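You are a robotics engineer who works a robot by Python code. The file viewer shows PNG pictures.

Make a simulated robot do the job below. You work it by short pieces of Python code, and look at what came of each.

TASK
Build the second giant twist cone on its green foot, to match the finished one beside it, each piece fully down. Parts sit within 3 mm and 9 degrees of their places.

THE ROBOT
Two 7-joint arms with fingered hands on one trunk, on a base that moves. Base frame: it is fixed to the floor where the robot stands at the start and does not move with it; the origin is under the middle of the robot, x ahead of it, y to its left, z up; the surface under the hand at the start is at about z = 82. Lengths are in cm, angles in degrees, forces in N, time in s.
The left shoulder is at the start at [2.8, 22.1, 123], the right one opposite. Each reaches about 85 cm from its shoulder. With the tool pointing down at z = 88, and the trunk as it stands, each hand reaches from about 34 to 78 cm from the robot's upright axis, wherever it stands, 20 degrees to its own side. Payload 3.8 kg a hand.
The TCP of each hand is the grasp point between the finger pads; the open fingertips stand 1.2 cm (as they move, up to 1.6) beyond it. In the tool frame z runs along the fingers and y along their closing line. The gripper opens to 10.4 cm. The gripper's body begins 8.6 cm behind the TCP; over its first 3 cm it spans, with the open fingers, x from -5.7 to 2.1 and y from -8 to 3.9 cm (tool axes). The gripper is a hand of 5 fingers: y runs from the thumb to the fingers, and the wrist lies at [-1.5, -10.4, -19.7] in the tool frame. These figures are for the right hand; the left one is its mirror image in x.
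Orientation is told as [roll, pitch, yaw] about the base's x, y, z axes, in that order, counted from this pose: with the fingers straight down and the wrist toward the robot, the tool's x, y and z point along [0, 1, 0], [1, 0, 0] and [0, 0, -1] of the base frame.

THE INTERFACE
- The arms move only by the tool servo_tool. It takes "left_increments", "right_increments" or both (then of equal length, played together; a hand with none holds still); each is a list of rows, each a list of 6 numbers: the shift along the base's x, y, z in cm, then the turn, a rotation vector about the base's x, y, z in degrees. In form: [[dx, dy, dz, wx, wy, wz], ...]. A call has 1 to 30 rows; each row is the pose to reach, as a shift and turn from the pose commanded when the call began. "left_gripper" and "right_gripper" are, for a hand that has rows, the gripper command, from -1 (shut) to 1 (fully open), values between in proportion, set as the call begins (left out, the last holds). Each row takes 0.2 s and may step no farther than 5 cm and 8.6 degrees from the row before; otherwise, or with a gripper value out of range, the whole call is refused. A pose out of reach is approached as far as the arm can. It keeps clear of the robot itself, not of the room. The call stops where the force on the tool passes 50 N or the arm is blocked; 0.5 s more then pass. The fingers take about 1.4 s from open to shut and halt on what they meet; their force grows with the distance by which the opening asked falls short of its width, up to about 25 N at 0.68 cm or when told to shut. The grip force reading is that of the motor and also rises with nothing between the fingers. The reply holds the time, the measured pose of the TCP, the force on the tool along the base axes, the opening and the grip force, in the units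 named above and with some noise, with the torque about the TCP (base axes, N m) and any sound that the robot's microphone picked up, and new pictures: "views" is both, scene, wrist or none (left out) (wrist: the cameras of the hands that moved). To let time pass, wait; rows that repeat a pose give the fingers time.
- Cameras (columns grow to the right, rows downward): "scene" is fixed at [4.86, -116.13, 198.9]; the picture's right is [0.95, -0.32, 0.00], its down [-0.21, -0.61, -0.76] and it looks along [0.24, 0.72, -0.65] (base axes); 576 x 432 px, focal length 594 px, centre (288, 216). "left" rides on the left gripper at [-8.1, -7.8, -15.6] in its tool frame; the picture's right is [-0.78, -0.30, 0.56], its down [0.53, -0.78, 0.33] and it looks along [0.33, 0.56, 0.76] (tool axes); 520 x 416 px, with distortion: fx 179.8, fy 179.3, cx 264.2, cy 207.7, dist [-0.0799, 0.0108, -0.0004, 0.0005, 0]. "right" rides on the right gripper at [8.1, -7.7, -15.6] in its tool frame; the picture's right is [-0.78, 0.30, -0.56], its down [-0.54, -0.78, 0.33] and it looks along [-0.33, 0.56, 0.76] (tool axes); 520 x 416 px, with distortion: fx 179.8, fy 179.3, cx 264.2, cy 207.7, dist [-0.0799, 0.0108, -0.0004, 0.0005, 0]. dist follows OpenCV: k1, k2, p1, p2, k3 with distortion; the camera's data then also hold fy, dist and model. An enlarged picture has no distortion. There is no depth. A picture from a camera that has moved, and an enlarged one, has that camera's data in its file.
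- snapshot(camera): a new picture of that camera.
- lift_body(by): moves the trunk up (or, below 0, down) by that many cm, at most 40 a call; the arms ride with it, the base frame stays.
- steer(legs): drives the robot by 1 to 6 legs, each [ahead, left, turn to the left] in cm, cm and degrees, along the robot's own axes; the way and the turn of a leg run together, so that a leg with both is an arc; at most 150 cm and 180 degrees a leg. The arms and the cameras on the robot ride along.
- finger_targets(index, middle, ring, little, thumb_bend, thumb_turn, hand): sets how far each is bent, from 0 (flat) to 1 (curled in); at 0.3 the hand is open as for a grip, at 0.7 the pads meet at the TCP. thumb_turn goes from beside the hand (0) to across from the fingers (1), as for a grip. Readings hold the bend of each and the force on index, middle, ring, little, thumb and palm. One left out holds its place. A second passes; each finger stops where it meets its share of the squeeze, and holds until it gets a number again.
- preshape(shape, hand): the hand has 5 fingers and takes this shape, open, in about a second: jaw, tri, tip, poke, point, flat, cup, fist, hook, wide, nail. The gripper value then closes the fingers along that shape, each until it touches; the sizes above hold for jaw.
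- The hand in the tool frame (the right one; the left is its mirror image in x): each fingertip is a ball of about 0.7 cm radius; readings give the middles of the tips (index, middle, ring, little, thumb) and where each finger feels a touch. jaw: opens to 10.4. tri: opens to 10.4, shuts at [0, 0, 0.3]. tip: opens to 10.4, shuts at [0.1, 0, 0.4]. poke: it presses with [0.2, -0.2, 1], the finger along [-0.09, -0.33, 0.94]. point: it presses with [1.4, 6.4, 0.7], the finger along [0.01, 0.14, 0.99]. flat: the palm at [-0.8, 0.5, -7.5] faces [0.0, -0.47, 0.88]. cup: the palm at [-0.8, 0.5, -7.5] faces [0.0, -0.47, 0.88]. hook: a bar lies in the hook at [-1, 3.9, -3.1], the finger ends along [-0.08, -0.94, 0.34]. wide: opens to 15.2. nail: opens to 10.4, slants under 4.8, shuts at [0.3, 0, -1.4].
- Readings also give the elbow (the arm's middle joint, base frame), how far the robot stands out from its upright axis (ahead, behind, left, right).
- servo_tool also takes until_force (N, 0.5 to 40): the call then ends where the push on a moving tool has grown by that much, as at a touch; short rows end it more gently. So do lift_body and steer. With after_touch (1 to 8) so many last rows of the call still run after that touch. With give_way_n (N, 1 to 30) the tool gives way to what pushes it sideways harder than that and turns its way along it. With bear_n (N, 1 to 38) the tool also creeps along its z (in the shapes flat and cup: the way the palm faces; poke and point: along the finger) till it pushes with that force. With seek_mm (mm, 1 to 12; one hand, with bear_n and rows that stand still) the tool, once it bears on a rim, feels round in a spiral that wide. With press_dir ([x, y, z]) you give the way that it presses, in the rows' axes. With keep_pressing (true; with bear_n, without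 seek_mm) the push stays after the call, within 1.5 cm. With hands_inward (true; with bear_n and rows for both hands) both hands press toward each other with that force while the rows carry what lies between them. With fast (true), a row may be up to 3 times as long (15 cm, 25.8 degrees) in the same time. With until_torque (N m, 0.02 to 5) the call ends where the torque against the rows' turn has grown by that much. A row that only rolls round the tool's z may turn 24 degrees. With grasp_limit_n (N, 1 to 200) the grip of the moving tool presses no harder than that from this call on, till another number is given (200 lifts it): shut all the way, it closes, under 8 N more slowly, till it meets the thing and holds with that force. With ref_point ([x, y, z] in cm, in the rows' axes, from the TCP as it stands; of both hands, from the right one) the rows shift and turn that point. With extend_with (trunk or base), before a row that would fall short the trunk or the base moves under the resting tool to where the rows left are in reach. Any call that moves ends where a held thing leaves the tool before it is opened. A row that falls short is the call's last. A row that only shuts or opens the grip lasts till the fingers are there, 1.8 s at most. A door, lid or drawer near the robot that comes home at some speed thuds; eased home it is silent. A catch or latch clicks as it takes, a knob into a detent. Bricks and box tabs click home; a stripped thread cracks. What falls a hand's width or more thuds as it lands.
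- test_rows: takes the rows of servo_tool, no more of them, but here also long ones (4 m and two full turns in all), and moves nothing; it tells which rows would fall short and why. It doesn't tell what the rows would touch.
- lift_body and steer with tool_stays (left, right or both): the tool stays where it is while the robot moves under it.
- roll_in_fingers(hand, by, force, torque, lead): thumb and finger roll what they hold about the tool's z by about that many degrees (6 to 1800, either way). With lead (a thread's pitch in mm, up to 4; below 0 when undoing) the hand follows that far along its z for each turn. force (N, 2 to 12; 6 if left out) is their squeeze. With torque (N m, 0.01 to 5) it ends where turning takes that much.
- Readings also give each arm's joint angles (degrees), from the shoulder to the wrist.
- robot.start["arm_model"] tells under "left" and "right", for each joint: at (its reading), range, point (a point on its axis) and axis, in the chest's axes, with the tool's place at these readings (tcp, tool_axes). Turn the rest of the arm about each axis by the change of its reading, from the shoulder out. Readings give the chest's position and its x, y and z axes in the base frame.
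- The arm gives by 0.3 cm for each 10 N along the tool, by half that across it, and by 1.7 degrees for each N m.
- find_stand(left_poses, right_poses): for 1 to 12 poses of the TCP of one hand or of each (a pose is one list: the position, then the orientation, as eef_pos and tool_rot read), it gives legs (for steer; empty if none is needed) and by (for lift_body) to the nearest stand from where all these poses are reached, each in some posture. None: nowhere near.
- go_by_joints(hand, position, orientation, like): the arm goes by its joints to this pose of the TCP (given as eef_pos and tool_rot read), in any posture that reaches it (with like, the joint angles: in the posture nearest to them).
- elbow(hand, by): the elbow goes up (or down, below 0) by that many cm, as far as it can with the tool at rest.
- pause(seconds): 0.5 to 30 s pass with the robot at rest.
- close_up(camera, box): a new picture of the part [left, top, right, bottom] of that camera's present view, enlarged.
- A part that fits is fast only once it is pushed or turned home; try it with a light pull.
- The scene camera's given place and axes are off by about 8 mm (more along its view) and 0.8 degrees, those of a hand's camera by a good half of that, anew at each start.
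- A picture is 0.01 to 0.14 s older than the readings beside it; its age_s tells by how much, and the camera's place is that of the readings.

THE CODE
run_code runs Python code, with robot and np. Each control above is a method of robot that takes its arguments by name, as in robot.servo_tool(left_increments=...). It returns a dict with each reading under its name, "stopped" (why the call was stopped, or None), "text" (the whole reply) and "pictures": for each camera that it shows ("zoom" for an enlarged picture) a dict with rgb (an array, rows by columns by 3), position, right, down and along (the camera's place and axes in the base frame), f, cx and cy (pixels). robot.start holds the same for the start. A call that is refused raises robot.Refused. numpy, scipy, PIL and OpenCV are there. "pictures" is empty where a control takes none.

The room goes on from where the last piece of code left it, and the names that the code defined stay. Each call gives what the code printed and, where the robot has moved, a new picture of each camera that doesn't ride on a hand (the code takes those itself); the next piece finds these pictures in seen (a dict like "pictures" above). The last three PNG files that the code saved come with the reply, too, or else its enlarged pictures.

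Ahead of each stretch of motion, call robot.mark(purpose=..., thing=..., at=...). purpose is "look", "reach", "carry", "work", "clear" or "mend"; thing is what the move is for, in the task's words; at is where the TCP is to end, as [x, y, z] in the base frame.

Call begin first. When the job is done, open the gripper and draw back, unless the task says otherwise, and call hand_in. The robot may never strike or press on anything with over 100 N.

Request:
begin()

```text
The code runs in /workdir/runs/start0.
time: 0.0
left_eef_pos: [38.4, 19.57, 102.21]
left_tool_rot: [0.0, 0.0, 0.0]
left_wrist_force: [0.0, -0.1, -0.1]
left_wrist_torque: [0.02, 0.0, -0.01]
left_opening: 10.37
left_gripper_force: 0.0
left_shape: jaw
left_bend: [0.3, 0.3, 0.3, 0.3, 0.3, 0.97]
left_finger forces: [0.0, 0.1, 0.1, 0.1, 0.0, 0.0]
left_fingertips: [[-0.59, 5.78, 0.34], [1.11, 5.88, 0.4], [2.8, 5.97, 0.04], [4.27, 5.66, -1.87], [0.0, -5.9, 0.21]]
left_joint angles: [12.2, 9.7, -4.4, 143.7, 7.0, -114.3, 11.4]
left_elbow: [9.81, 26.7, 95.11]
right_eef_pos: [51.39, -21.29, 113.67]
right_tool_rot: [0.0, 0.0, -0.1]
right_wrist_force: [-0.1, 0.5, 0.0]
right_wrist_torque: [-0.01, 0.01, 0.01]
right_opening: 10.37
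right_gripper_force: 0.1
right_shape: jaw
right_bend: [0.3, 0.3, 0.3, 0.3, 0.3, 0.97]
right_finger forces: [0.0, 0.1, 0.1, 0.0, 0.1, 0.0]
right_fingertips: [[0.64, 5.86, 0.32], [-1.11, 5.89, 0.41], [-2.79, 5.9, -0.03], [-4.36, 5.72, -1.92], [-0.01, -5.95, 0.24]]
right_joint angles: [89.4, 59.7, -67.4, 112.4, -113.5, 84.7, -130.2]
right_elbow: [20.11, -45.87, 122.91]
trunk travel left (down, up): [-30.3, 15.3]
robot x, y, heading: [-0.12, -0.11, 0.1]
stands out: [59.0, 36.5, 34.6, 53.3]
chest position: [-1.04, -0.03, 123.09]
chest axes: [[0.998, 0.0, -0.0633], [0.0, 1.0, 0.0], [0.0633, 0.0, 0.998]]
at 0 s; pictures: scene
```

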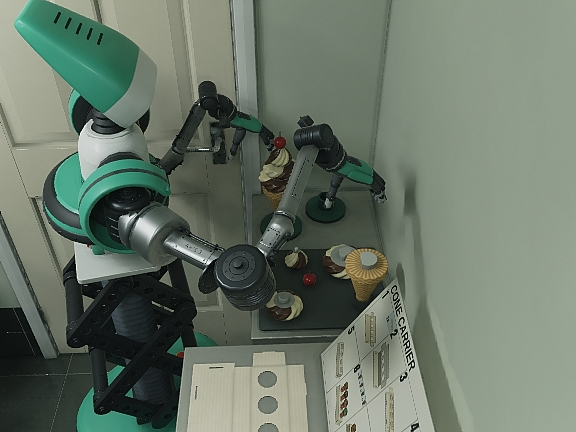

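```python
from PIL import Image
import cv2
def save(p,name):
    Image.fromarray(p['rgb']).save(name)
print(robot.start.keys())
print(robot.start['arm_model'])
r=robot.close_up(camera='scene',box=[240,120,400,340]); z1=r['pictures']['zoom']; save(z1,'z1.png')
print(z1['rgb'].shape,{k:v for k,v in z1.items() if k!='rgb'})
r=robot.snapshot(camera='left'); l0=r['pictures']['left']; save(l0,'l0.png')
r=robot.snapshot(camera='right'); r0=r['pictures']['right']; save(r0,'r0.png')
print({k:v for k,v in r0.items() if k!='rgb'})
print({k:v for k,v in l0.items() if k!='rgb'})
```

```text
dict_keys(['stopped', 'text', 'time', 'left_eef_pos', 'left_tool_rot', 'left_wrist_force', 'left_wrist_torque', 'left_opening', 'left_gripper_force', 'left_shape', 'left_bend', 'left_finger forces', 'left_fingertips', 'left_joint angles', 'left_elbow', 'right_eef_pos', 'right_tool_rot', 'right_wrist_force', 'right_wrist_torque', 'right_opening', 'right_gripper_force', 'right_shape', 'right_bend', 'right_finger forces', 'right_fingertips', 'right_joint angles', 'right_elbow', 'trunk travel left (down, up)', 'robot x, y, heading', 'stands out', 'chest position', 'chest axes', 'pictures', 'arm_model'])
{'left': {'at': [12.23, 9.71, -4.4, 143.7, 7.02, -114.3, 11.45], 'range': [[-66.0, 170.0], [-23.0, 147.0], [-147.0, 147.0], [2.0, 144.0], [-164.0, 164.0], [-115.0, 115.0], [-172.0, 172.0]], 'point': [[3.98, 15.21, 0.02], [3.98, 22.11, 0.02], [5.81, 23.59, -8.42], [12.97, 26.82, -27.52], [19.97, 25.03, -19.35], [29.11, 21.0, 0.59], [32.69, 21.0, -3.58]], 'axis': [[0.0, -1.0, 0.0], [0.9773, 0.0, 0.2121], [-0.209, -0.1687, 0.9633], [-0.0394, -0.9828, -0.1806], [-0.4099, 0.1808, -0.894], [-0.1505, -0.9801, -0.1292], [-0.6512, 0.0, 0.7589]], 'slides': [False, False, False, False, False, False, False], 'tcp':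 [40.79, 19.5, -18.43], 'tool_axes': [[-0.0002, 1.0, -0.0001], [0.998, 0.0002, 0.0634], [0.0634, -0.0001, -0.998]]}, 'right': {'at': [89.42, 59.69, -67.43, 112.38, -113.51, 84.74, -130.21], 'range': [[-66.0, 170.0], [-23.0, 147.0], [-147.0, 147.0], [2.0, 144.0], [-164.0, 164.0], [-115.0, 115.0], [-172.0, 172.0]], 'point': [[3.98, -15.2, 0.03], [3.98, -22.11, 0.03], [8.4, -29.67, -0.02], [21.08, -45.94, 0.99], [29.12, -39.8, 5.07], [41.35, -22.86, 12.86], [44.93, -22.86, 8.69]], 'axis': [[0.0, -1.0, 0.0], [-0.0099, 0.0, -1.0], [0.5047, -0.8633, -0.005], [-0.3221, -0.1937, 0.9267], [0.5485, 0.7596, 0.3494], [-0.579, 0.6465, -0.4967], [0.651, -0.0002, -0.7591]], 'slides': [False, False, False, False, False, False, False], 'tcp': [53.02, -21.36, -6.16], 'tool_axes': [[0.001, 1.0, 0.0007], [0.998, -0.0011, 0.063], [0.063, 0.0006, -0.998]]}}
(432, 576, 3) {'position': array([   4.86, -116.13,  198.9 ]), 'right': array([ 0.9483, -0.3173,  0.    ]), 'down': array([-0.2053, -0.6136, -0.7625]), 'along': array([ 0.2419,  0.7231, -0.647 ]), 'f': 1165.3, 'cx': 225.2, 'cy': 188.5, 'age_s': 0.025}
{'position': array([ 43.76, -13.16, 129.21]), 'right': array([ 0.2966, -0.7761,  0.5565]), 'down': array([-0.7772, -0.5349, -0.3316]), 'along': array([ 0.5551, -0.3342, -0.7617]), 'f': 179.8, 'cx': 264.2, 'cy': 207.7, 'fy': 179.3, 'dist': array([-0.0799,  0.0108, -0.0004,  0.0005,  0.    ]), 'model': 'radial', 'age_s': 0.04}
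{'position': array([ 30.65,  11.36, 117.78]), 'right': array([-0.2963, -0.7764, -0.5562]), 'down': array([-0.7767,  0.5348, -0.3328]), 'along': array([ 0.5558,  0.3335, -0.7615]), 'f': 179.8, 'cx': 264.2, 'cy': 207.7, 'fy': 179.3, 'dist': array([-0.0799,  0.0108, -0.0004,  0.0005,  0.    ]), 'model': 'radial', 'age_s': 0.019}
at 0 s; pictures: z1.png, l0.png, r0.png
```

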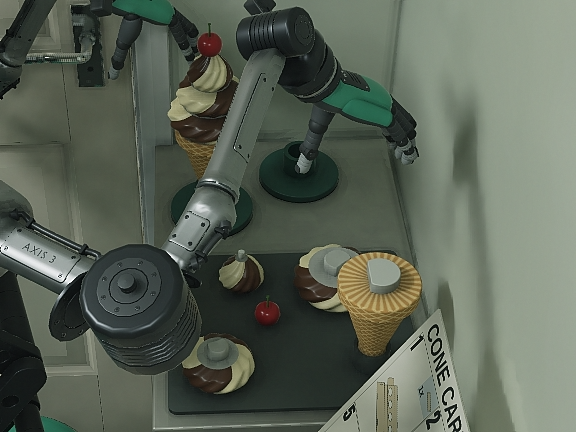

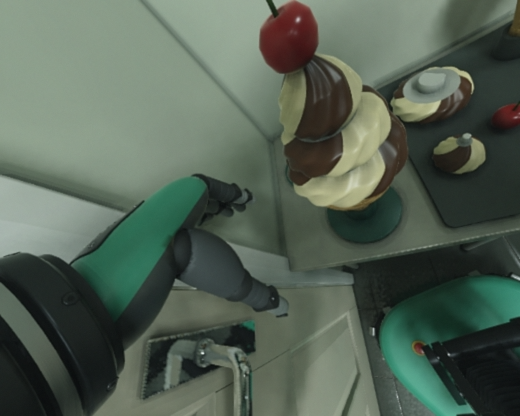

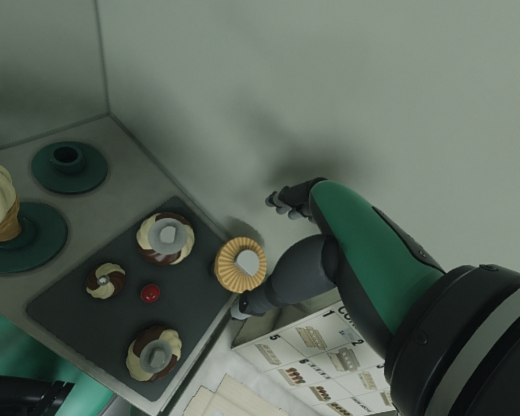

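```python
def zoom(cam,box,name):
    r=robot.close_up(camera=cam,box=box); p=r['pictures']['zoom']; save(p,name); return p
zr1=zoom('right',[0,120,300,400],'zr1.png')
zl1=zoom('left',[240,0,520,250],'zl1.png')
zs1=zoom('scene',[255,225,400,335],'zs1.png')
for p in (zr1,zl1,zs1): print(p['rgb'].shape,{k:v for k,v in p.items() if k!='rgb'})
```

```text
(417, 520, 3) {'position': array([ 43.76, -13.16, 129.21]), 'right': array([ 0.2966, -0.7761,  0.5565]), 'down': array([-0.7772, -0.5349, -0.3316]), 'along': array([ 0.5551, -0.3342, -0.7617]), 'f': 228.5, 'cx': 395.8, 'cy': 130.6, 'age_s': 0.04}
(417, 520, 3) {'position': array([ 30.65,  11.36, 117.78]), 'right': array([-0.2963, -0.7764, -0.5562]), 'down': array([-0.7767,  0.5348, -0.3328]), 'along': array([ 0.5558,  0.3335, -0.7615]), 'f': 258.2, 'cx': 72.7, 'cy': 346.2, 'age_s': 0.019}
(432, 576, 3) {'position': array([   4.86, -116.13,  198.9 ]), 'right': array([ 0.9483, -0.3173,  0.    ]), 'down': array([-0.2053, -0.6136, -0.7625]), 'along': array([ 0.2419,  0.7231, -0.647 ]), 'f': 2330.7, 'cx': 132.9, 'cy': -35.3, 'age_s': 0.025}
at 0 s; pictures: zr1.png, zl1.png, zs1.png
```

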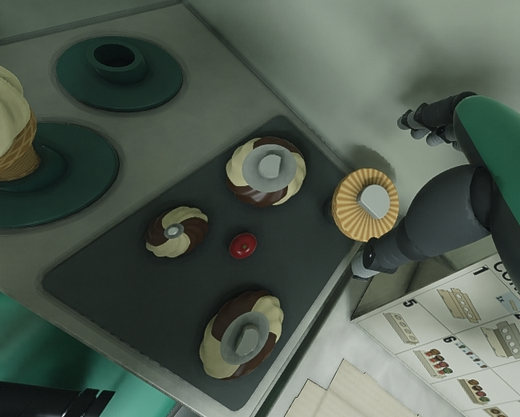

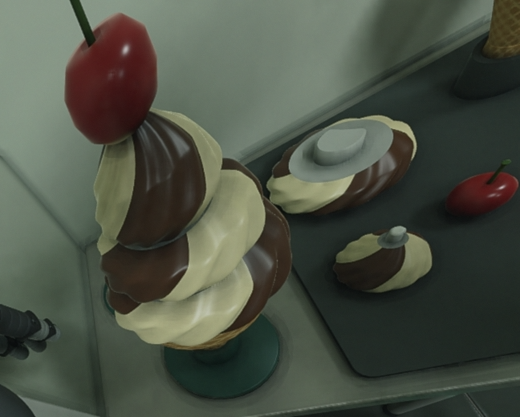

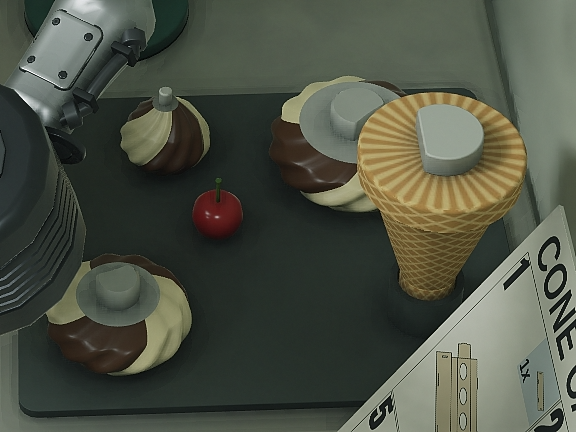

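```python
zs_cone=zoom('scene',[335,235,400,310],'a.png')
zs_A=zoom('scene',[262,278,318,328],'b.png')
zs_foot=zoom('scene',[295,180,355,230],'c.png')
```

```text
at 0 s; pictures: a.png, b.png, c.png
```

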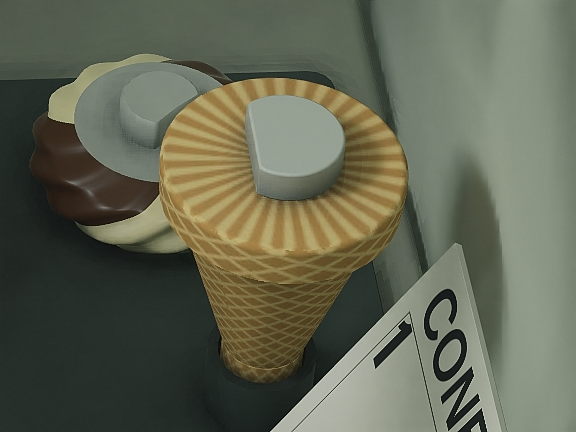

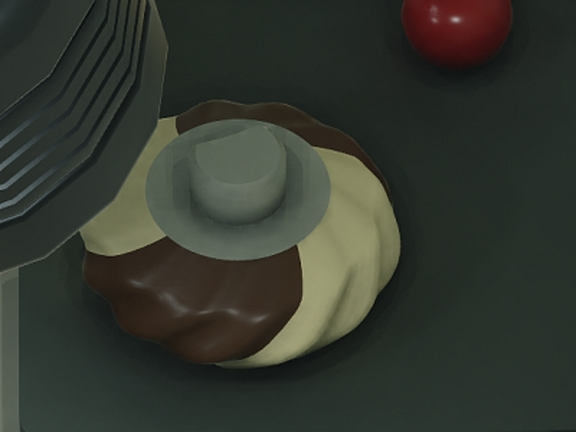

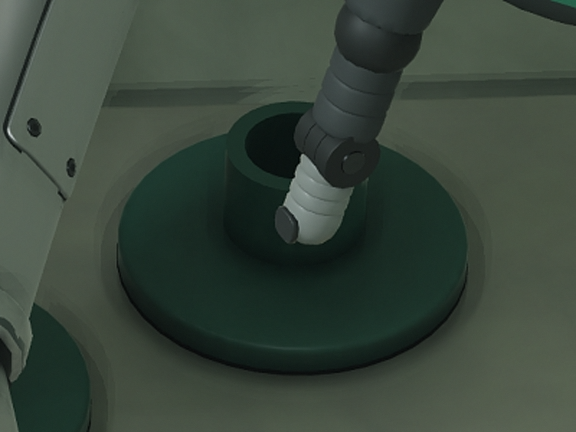

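```python
zr_cone=zoom('right',[200,225,285,305],'a.png')
zr_B=zoom('right',[125,200,210,275],'b.png')
zr_A=zoom('right',[115,315,200,390],'c.png')
```

```text
at 0 s; pictures: a.png, b.png, c.png
```

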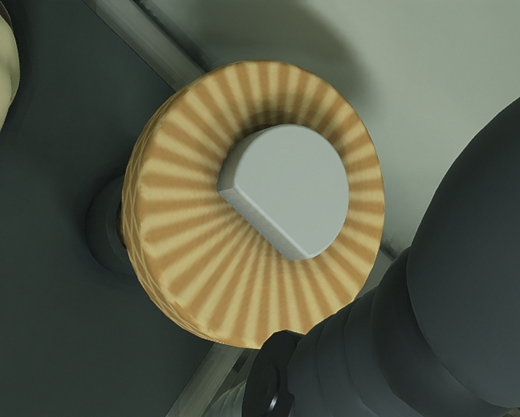

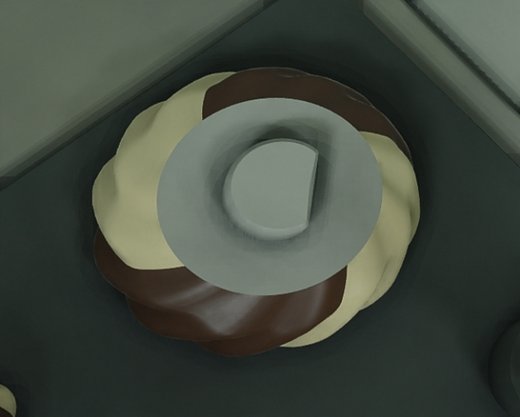

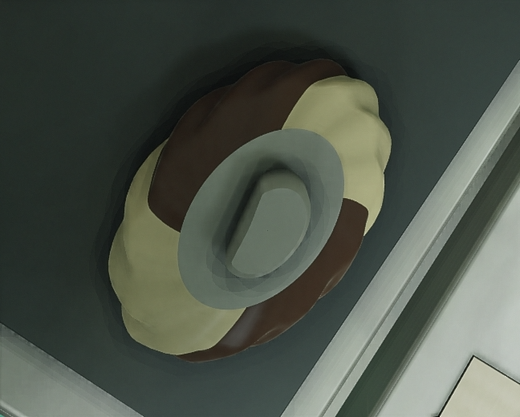

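```python
zr_foot=zoom('right',[25,130,115,205],'a.png')
zr_C=zoom('right',[78,245,168,315],'b.png')
zs_model=zoom('scene',[240,130,330,245],'c.png')
```

```text
at 0 s; pictures: a.png, b.png, c.png
```

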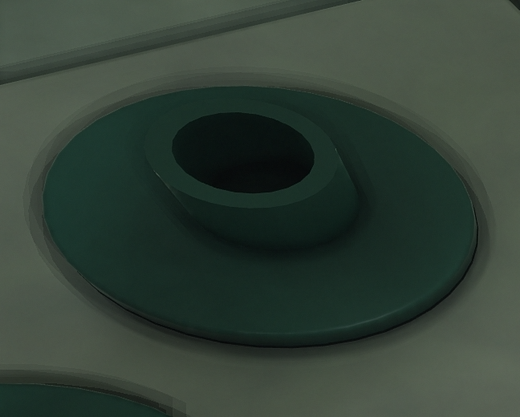

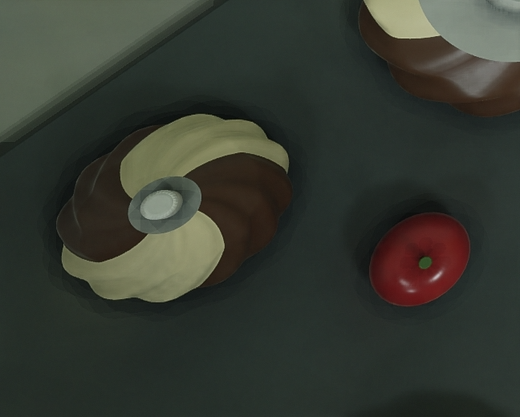

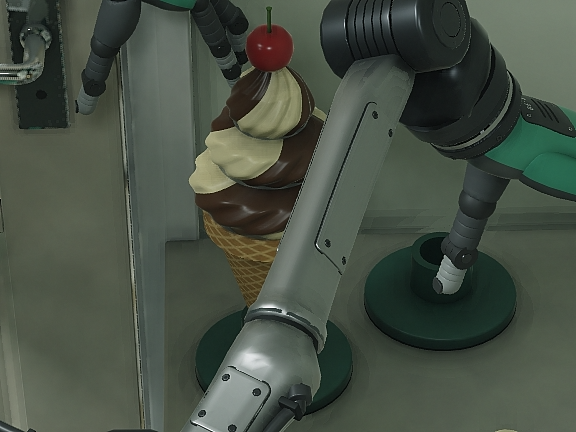

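```python
def ray(p,u,v):
    if 'dist' in p and p.get('dist') is not None:
        K=np.array([[p['f'],0,p['cx']],[0,p['fy'],p['cy']],[0,0,1]])
        x,y=cv2.undistortPointsIter(np.array([[[u,v]]],float),K,np.array(p['dist']),None,None,(3,100,1e-9))[0,0]
    else:
        x=(u-p['cx'])/p['f']; y=(v-p['cy'])/p['f']
    d=np.array(p['along'])+x*np.array(p['right'])+y*np.array(p['down'])
    return np.array(p['position'],float),d/np.linalg.norm(d)
def proj(p,X):
    X=np.atleast_2d(X)-p['position']
    z=X@p['along']; x=X@p['right']/z; y=X@p['down']/z
    if 'dist' in p and p.get('dist') is not None:
        k1,k2,p1,p2,k3=p['dist']; r2=x*x+y*y; s=1+k1*r2+k2*r2*r2+k3*r2**3
        xd=x*s+2*p1*x*y+p2*(r2+2*x*x); yd=y*s+p1*(r2+2*y*y)+2*p2*x*y
        return np.stack([p['f']*xd+p['cx'],p['fy']*yd+p['cy']],-1)
    return np.stack([p['f']*x+p['cx'],p['f']*y+p['cy']],-1)
def tri(*obs):
    A=np.zeros((3,3));b=np.zeros(3);R=[]
    for p,u,v in obs:
        o,d=ray(p,u,v);M=np.eye(3)-np.outer(d,d);A+=M;b+=M@o;R.append((o,M))
    X=np.linalg.solve(A,b)
    return X.round(2),[round(float(np.linalg.norm(M@(X-o))),2) for o,M in R]
def onz(p,u,v,z):
    o,d=ray(p,u,v);return o+d*(z-o[2])/d[2]
print('cone peg corner1',tri((zs_cone,249,103),(zr_cone,236,186)))
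print('cone peg corner2',tri((zs_cone,259,170),(zr_cone,306,258)))
print('cherry stem tip',tri((zs1,219,180),(zr_C,425,263),(zl1,508,161)))
print('C peg top',tri((zs1,165,91),(zr_C,157,205),(zl1,398,230)))
print('foot hole',tri((zs_foot,295,145),(zr_foot,243,152)))
print('A peg c1',tri((zs_A,197,147),(zr_A,236,270)))
print('A peg c2',tri((zs_A,263,126),(zr_A,271,190)))
print('A disc',tri((zs_A,238,190),(zr_A,261,219)))
print('B disc',tri((zs_cone,152,122),(zr_B,270,196),(zl1,341,151)))
print('model cherry',tri((zs_model,270,46),(zl1,112,78)))
```

```text
cone peg corner1 (array([ 52.84, -24.82, 100.62]), [0.82, 0.82])
cone peg corner2 (array([ 51.79, -28.33, 100.42]), [0.78, 0.78])
cherry stem tip (array([ 43.28, -15.94,  88.92]), [1.07, 0.65, 0.51])
C peg top (array([42.36, -7.84, 89.97]), [1.04, 0.7, 0.49])
foot hole (array([57.59,  9.67, 90.66]), [0.98, 0.98])
A peg c1 (array([ 33.51, -21.87,  90.11]), [0.65, 0.65])
A peg c2 (array([ 35.6 , -21.66,  89.99]), [0.61, 0.61])
A disc (array([ 34.52, -22.24,  88.32]), [0.74, 0.74])
B disc (array([ 54.11, -12.93,  87.91]), [1.06, 0.66, 0.42])
model cherry (array([ 44.16,   8.1 , 113.06]), [0.43, 0.43])
at 0 s; pictures: none, as the robot has not moved
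```

```python
from scipy.spatial.transform import Rotation as Rot
R0=np.array([[0,1,0],[1,0,0],[0,0,-1]],float).T
def toolR(rpy): return Rot.from_euler('xyz',rpy,degrees=True).as_matrix()@R0
st=robot.snapshot(camera='scene'); print([k for k in st.keys()])
def tips(s,h): return np.array(s[h+'_eef_pos'])+np.array(s[h+'_fingertips'])@toolR(s[h+'_tool_rot']).T
s0=robot.start
def mark_pts(p,X,name,sc=2):
    im=cv2.resize(p['rgb'],None,fx=sc,fy=sc,interpolation=cv2.INTER_CUBIC)
    for x,(u,v) in zip(np.atleast_2d(X),proj(p,X)):
        d=(x-p['position'])@p['along']
        cv2.circle(im,(int((u+.5)*sc),int((v+.5)*sc)),int(0.7*p['f']/d*sc),(255,0,0),1)
    Image.fromarray(im).save(name)
zs_rt=zoom('scene',[305,150,401,222],'a.png'); mark_pts(zs_rt,tips(s0,'right'),'a.png')
zs_lt=zoom('scene',[210,105,306,177],'b.png'); mark_pts(zs_lt,tips(s0,'left'),'b.png')
zr_t=zoom('right',[200,170,360,330],'c.png'); mark_pts(zr_t,tips(s0,'right'),'c.png')
```

```text
['stopped', 'text', 'taken', 'pictures']
at 0 s; pictures: a.png, b.png, c.png
```

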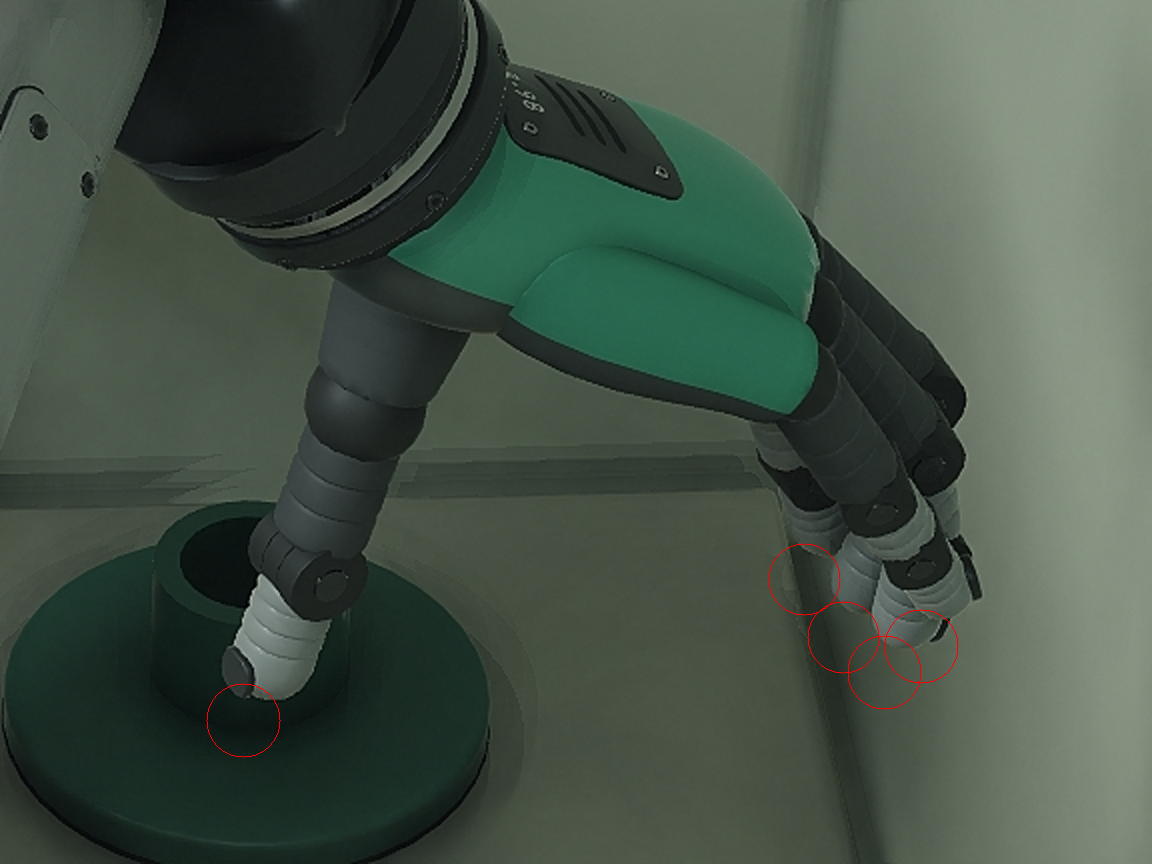

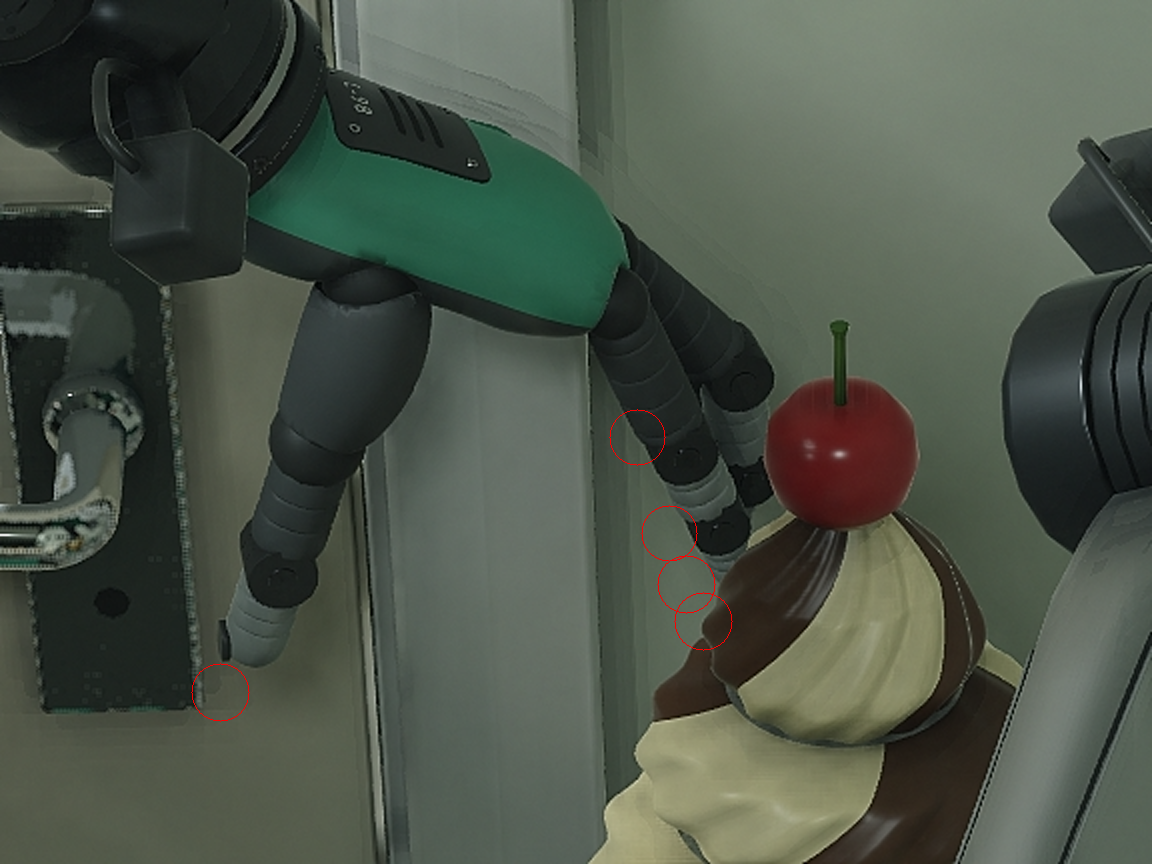

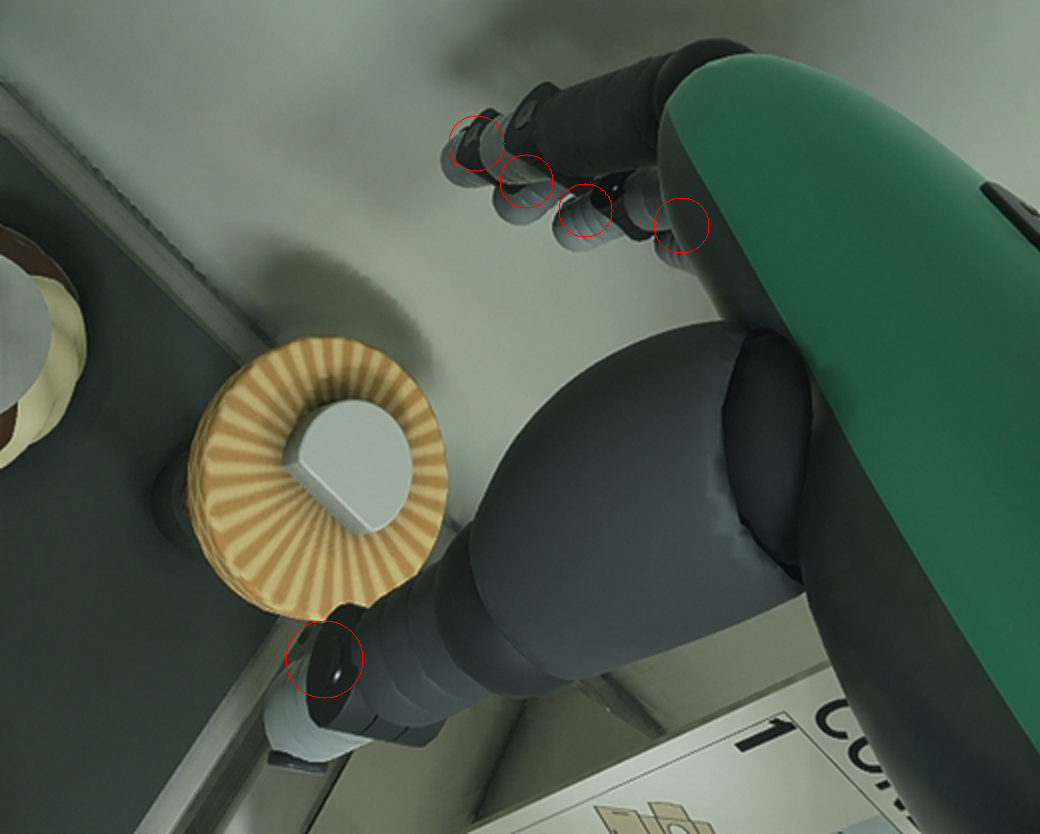

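```python
zl_t=zoom('left',[170,160,330,330],'a.png'); mark_pts(zl_t,tips(s0,'left'),'a.png')
def up(p,name,sc=2): Image.fromarray(cv2.resize(p['rgb'],None,fx=sc,fy=sc,interpolation=cv2.INTER_CUBIC)).save(name)
zl_B=zoom('left',[385,55,480,130],'b.png'); up(zl_B,'b.png')
zl_C=zoom('left',[425,95,520,180],'c.png'); up(zl_C,'c.png')
```

```text
at 0 s; pictures: a.png, b.png, c.png
```

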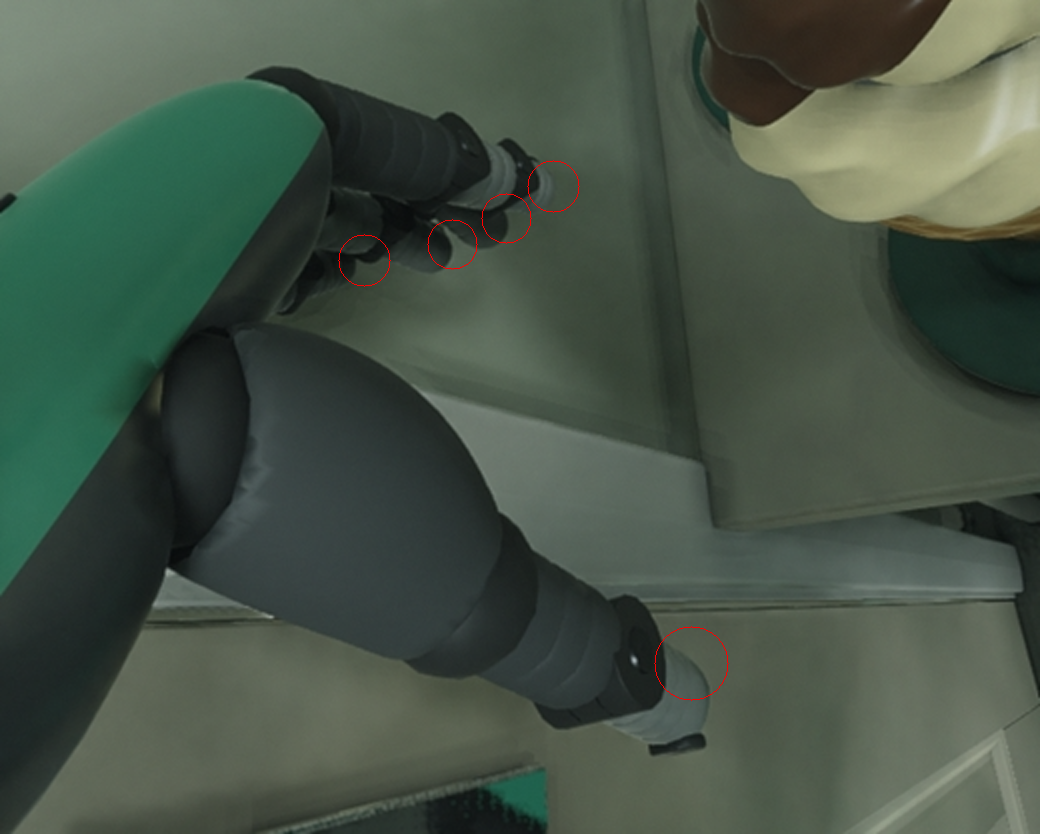

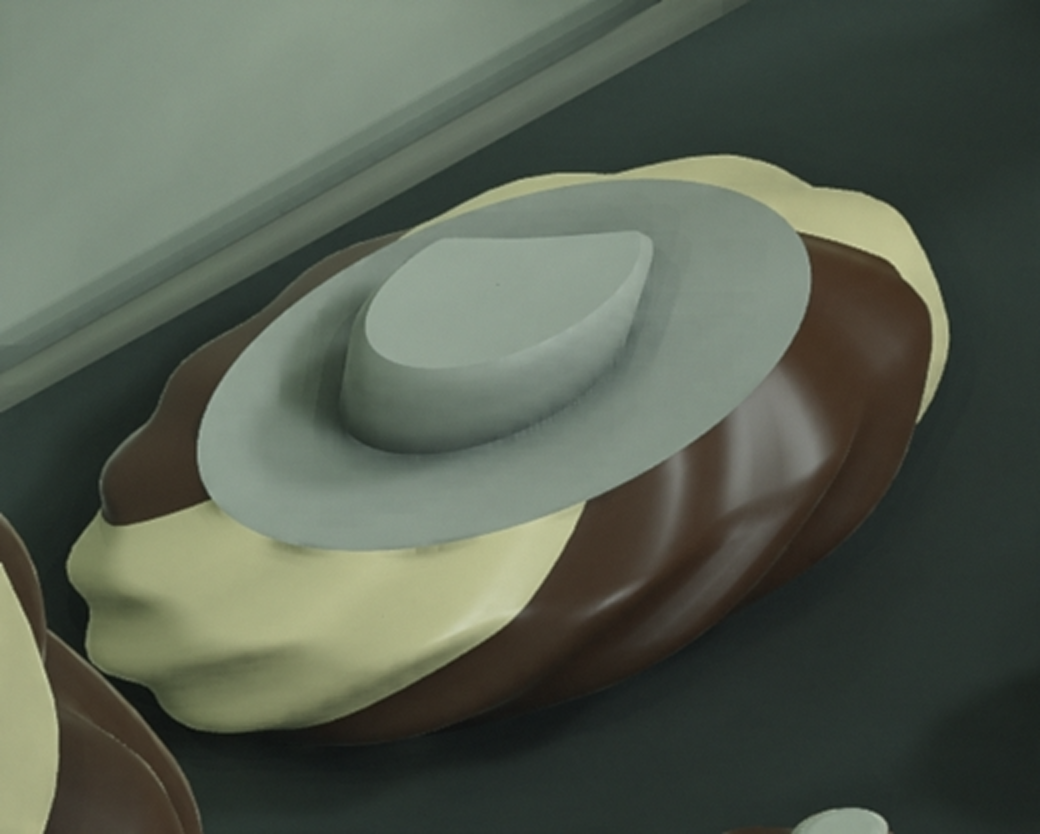

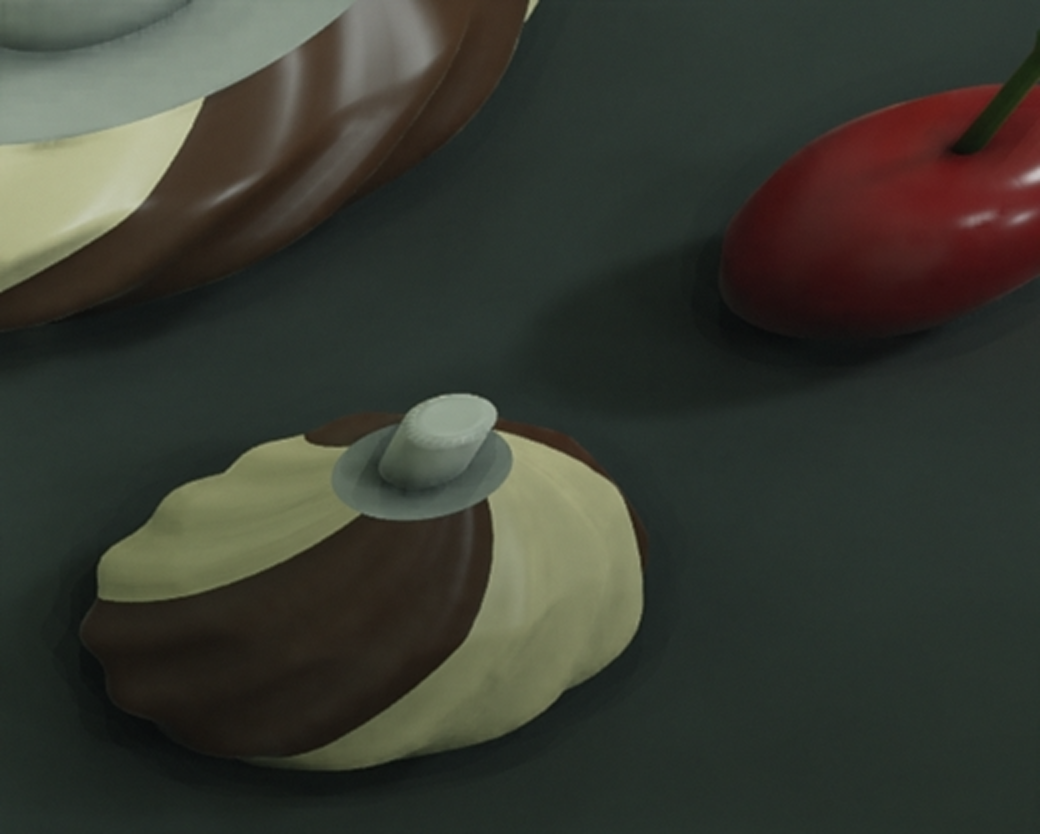

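```python
zs_C=zoom('scene',[275,238,335,292],'a.png'); up(zs_C,'a.png')
up(zs_cone,'b.png'); up(zs_A,'c.png')
```

```text
at 0 s; pictures: a.png, b.png, c.png
```

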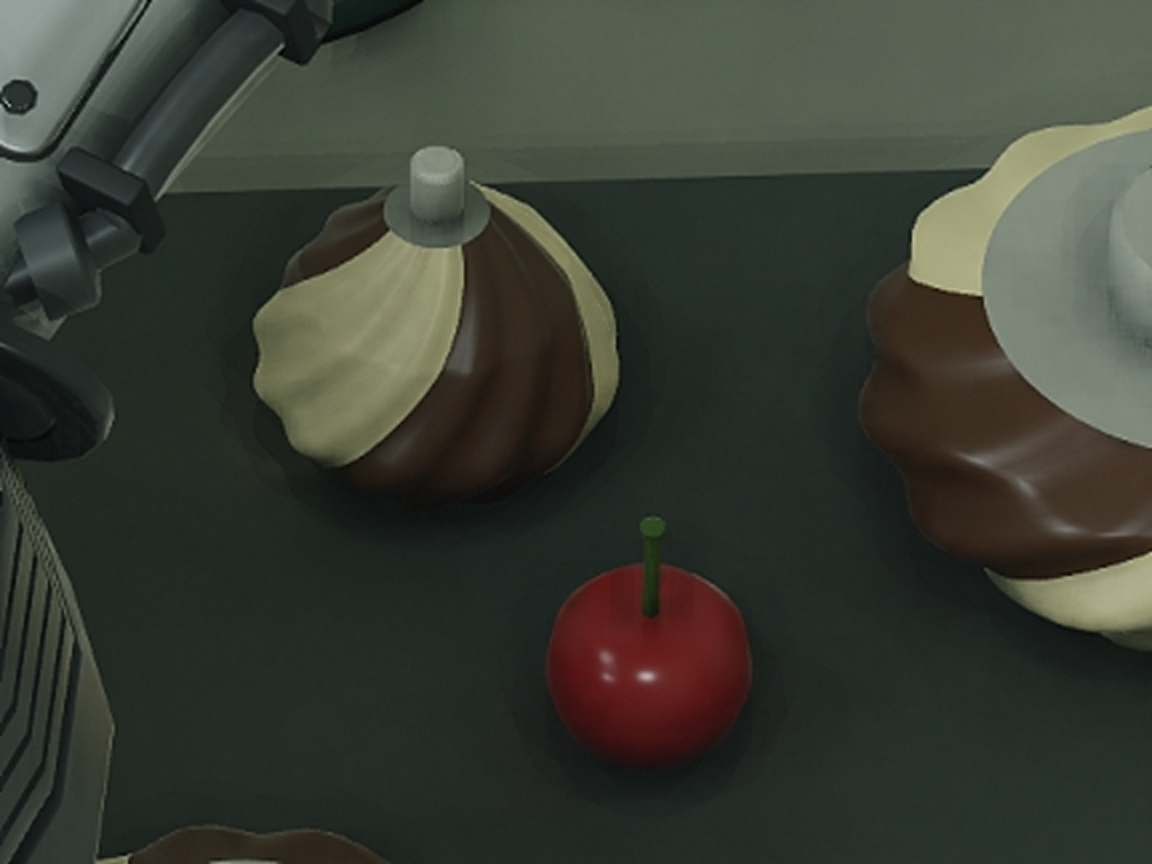

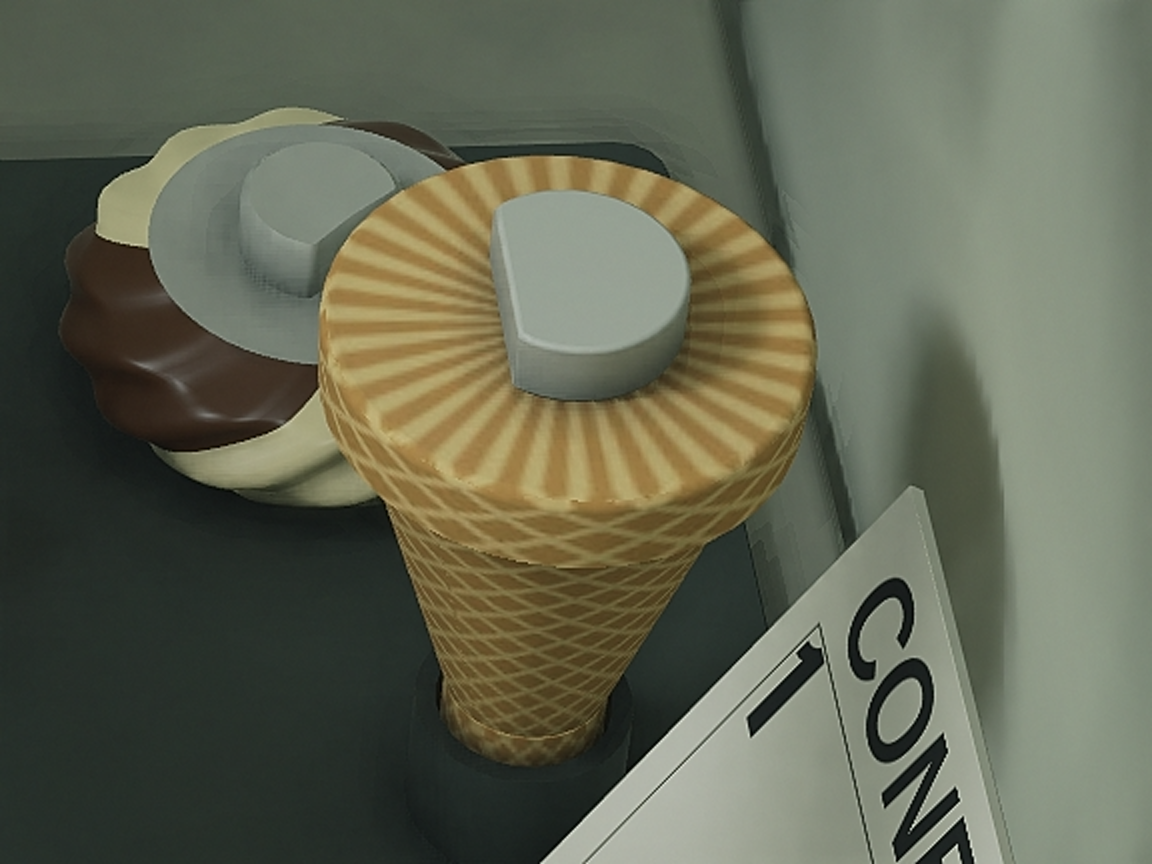

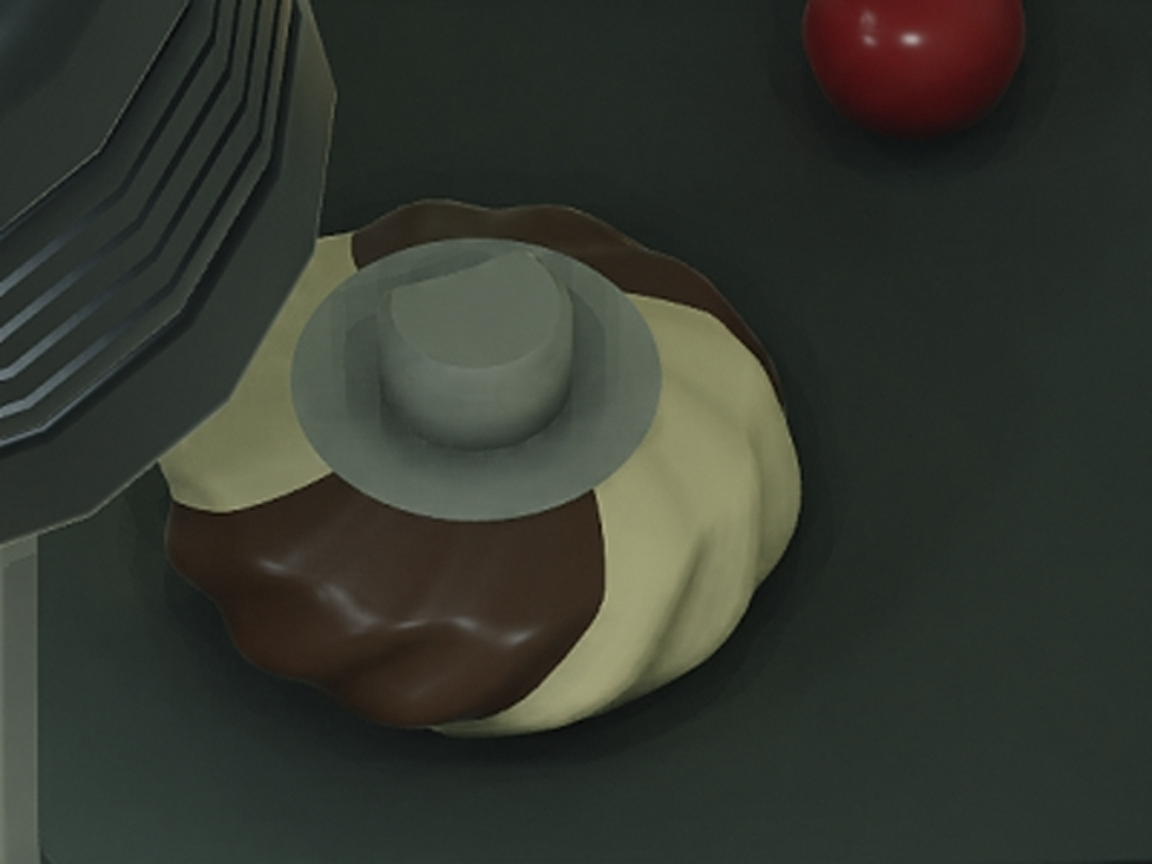

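```python
up(zr_C,'a.png'); up(zr_B,'b.png'); up(zr_A,'c.png')
```

```text
at 0 s; pictures: a.png, b.png, c.png
```

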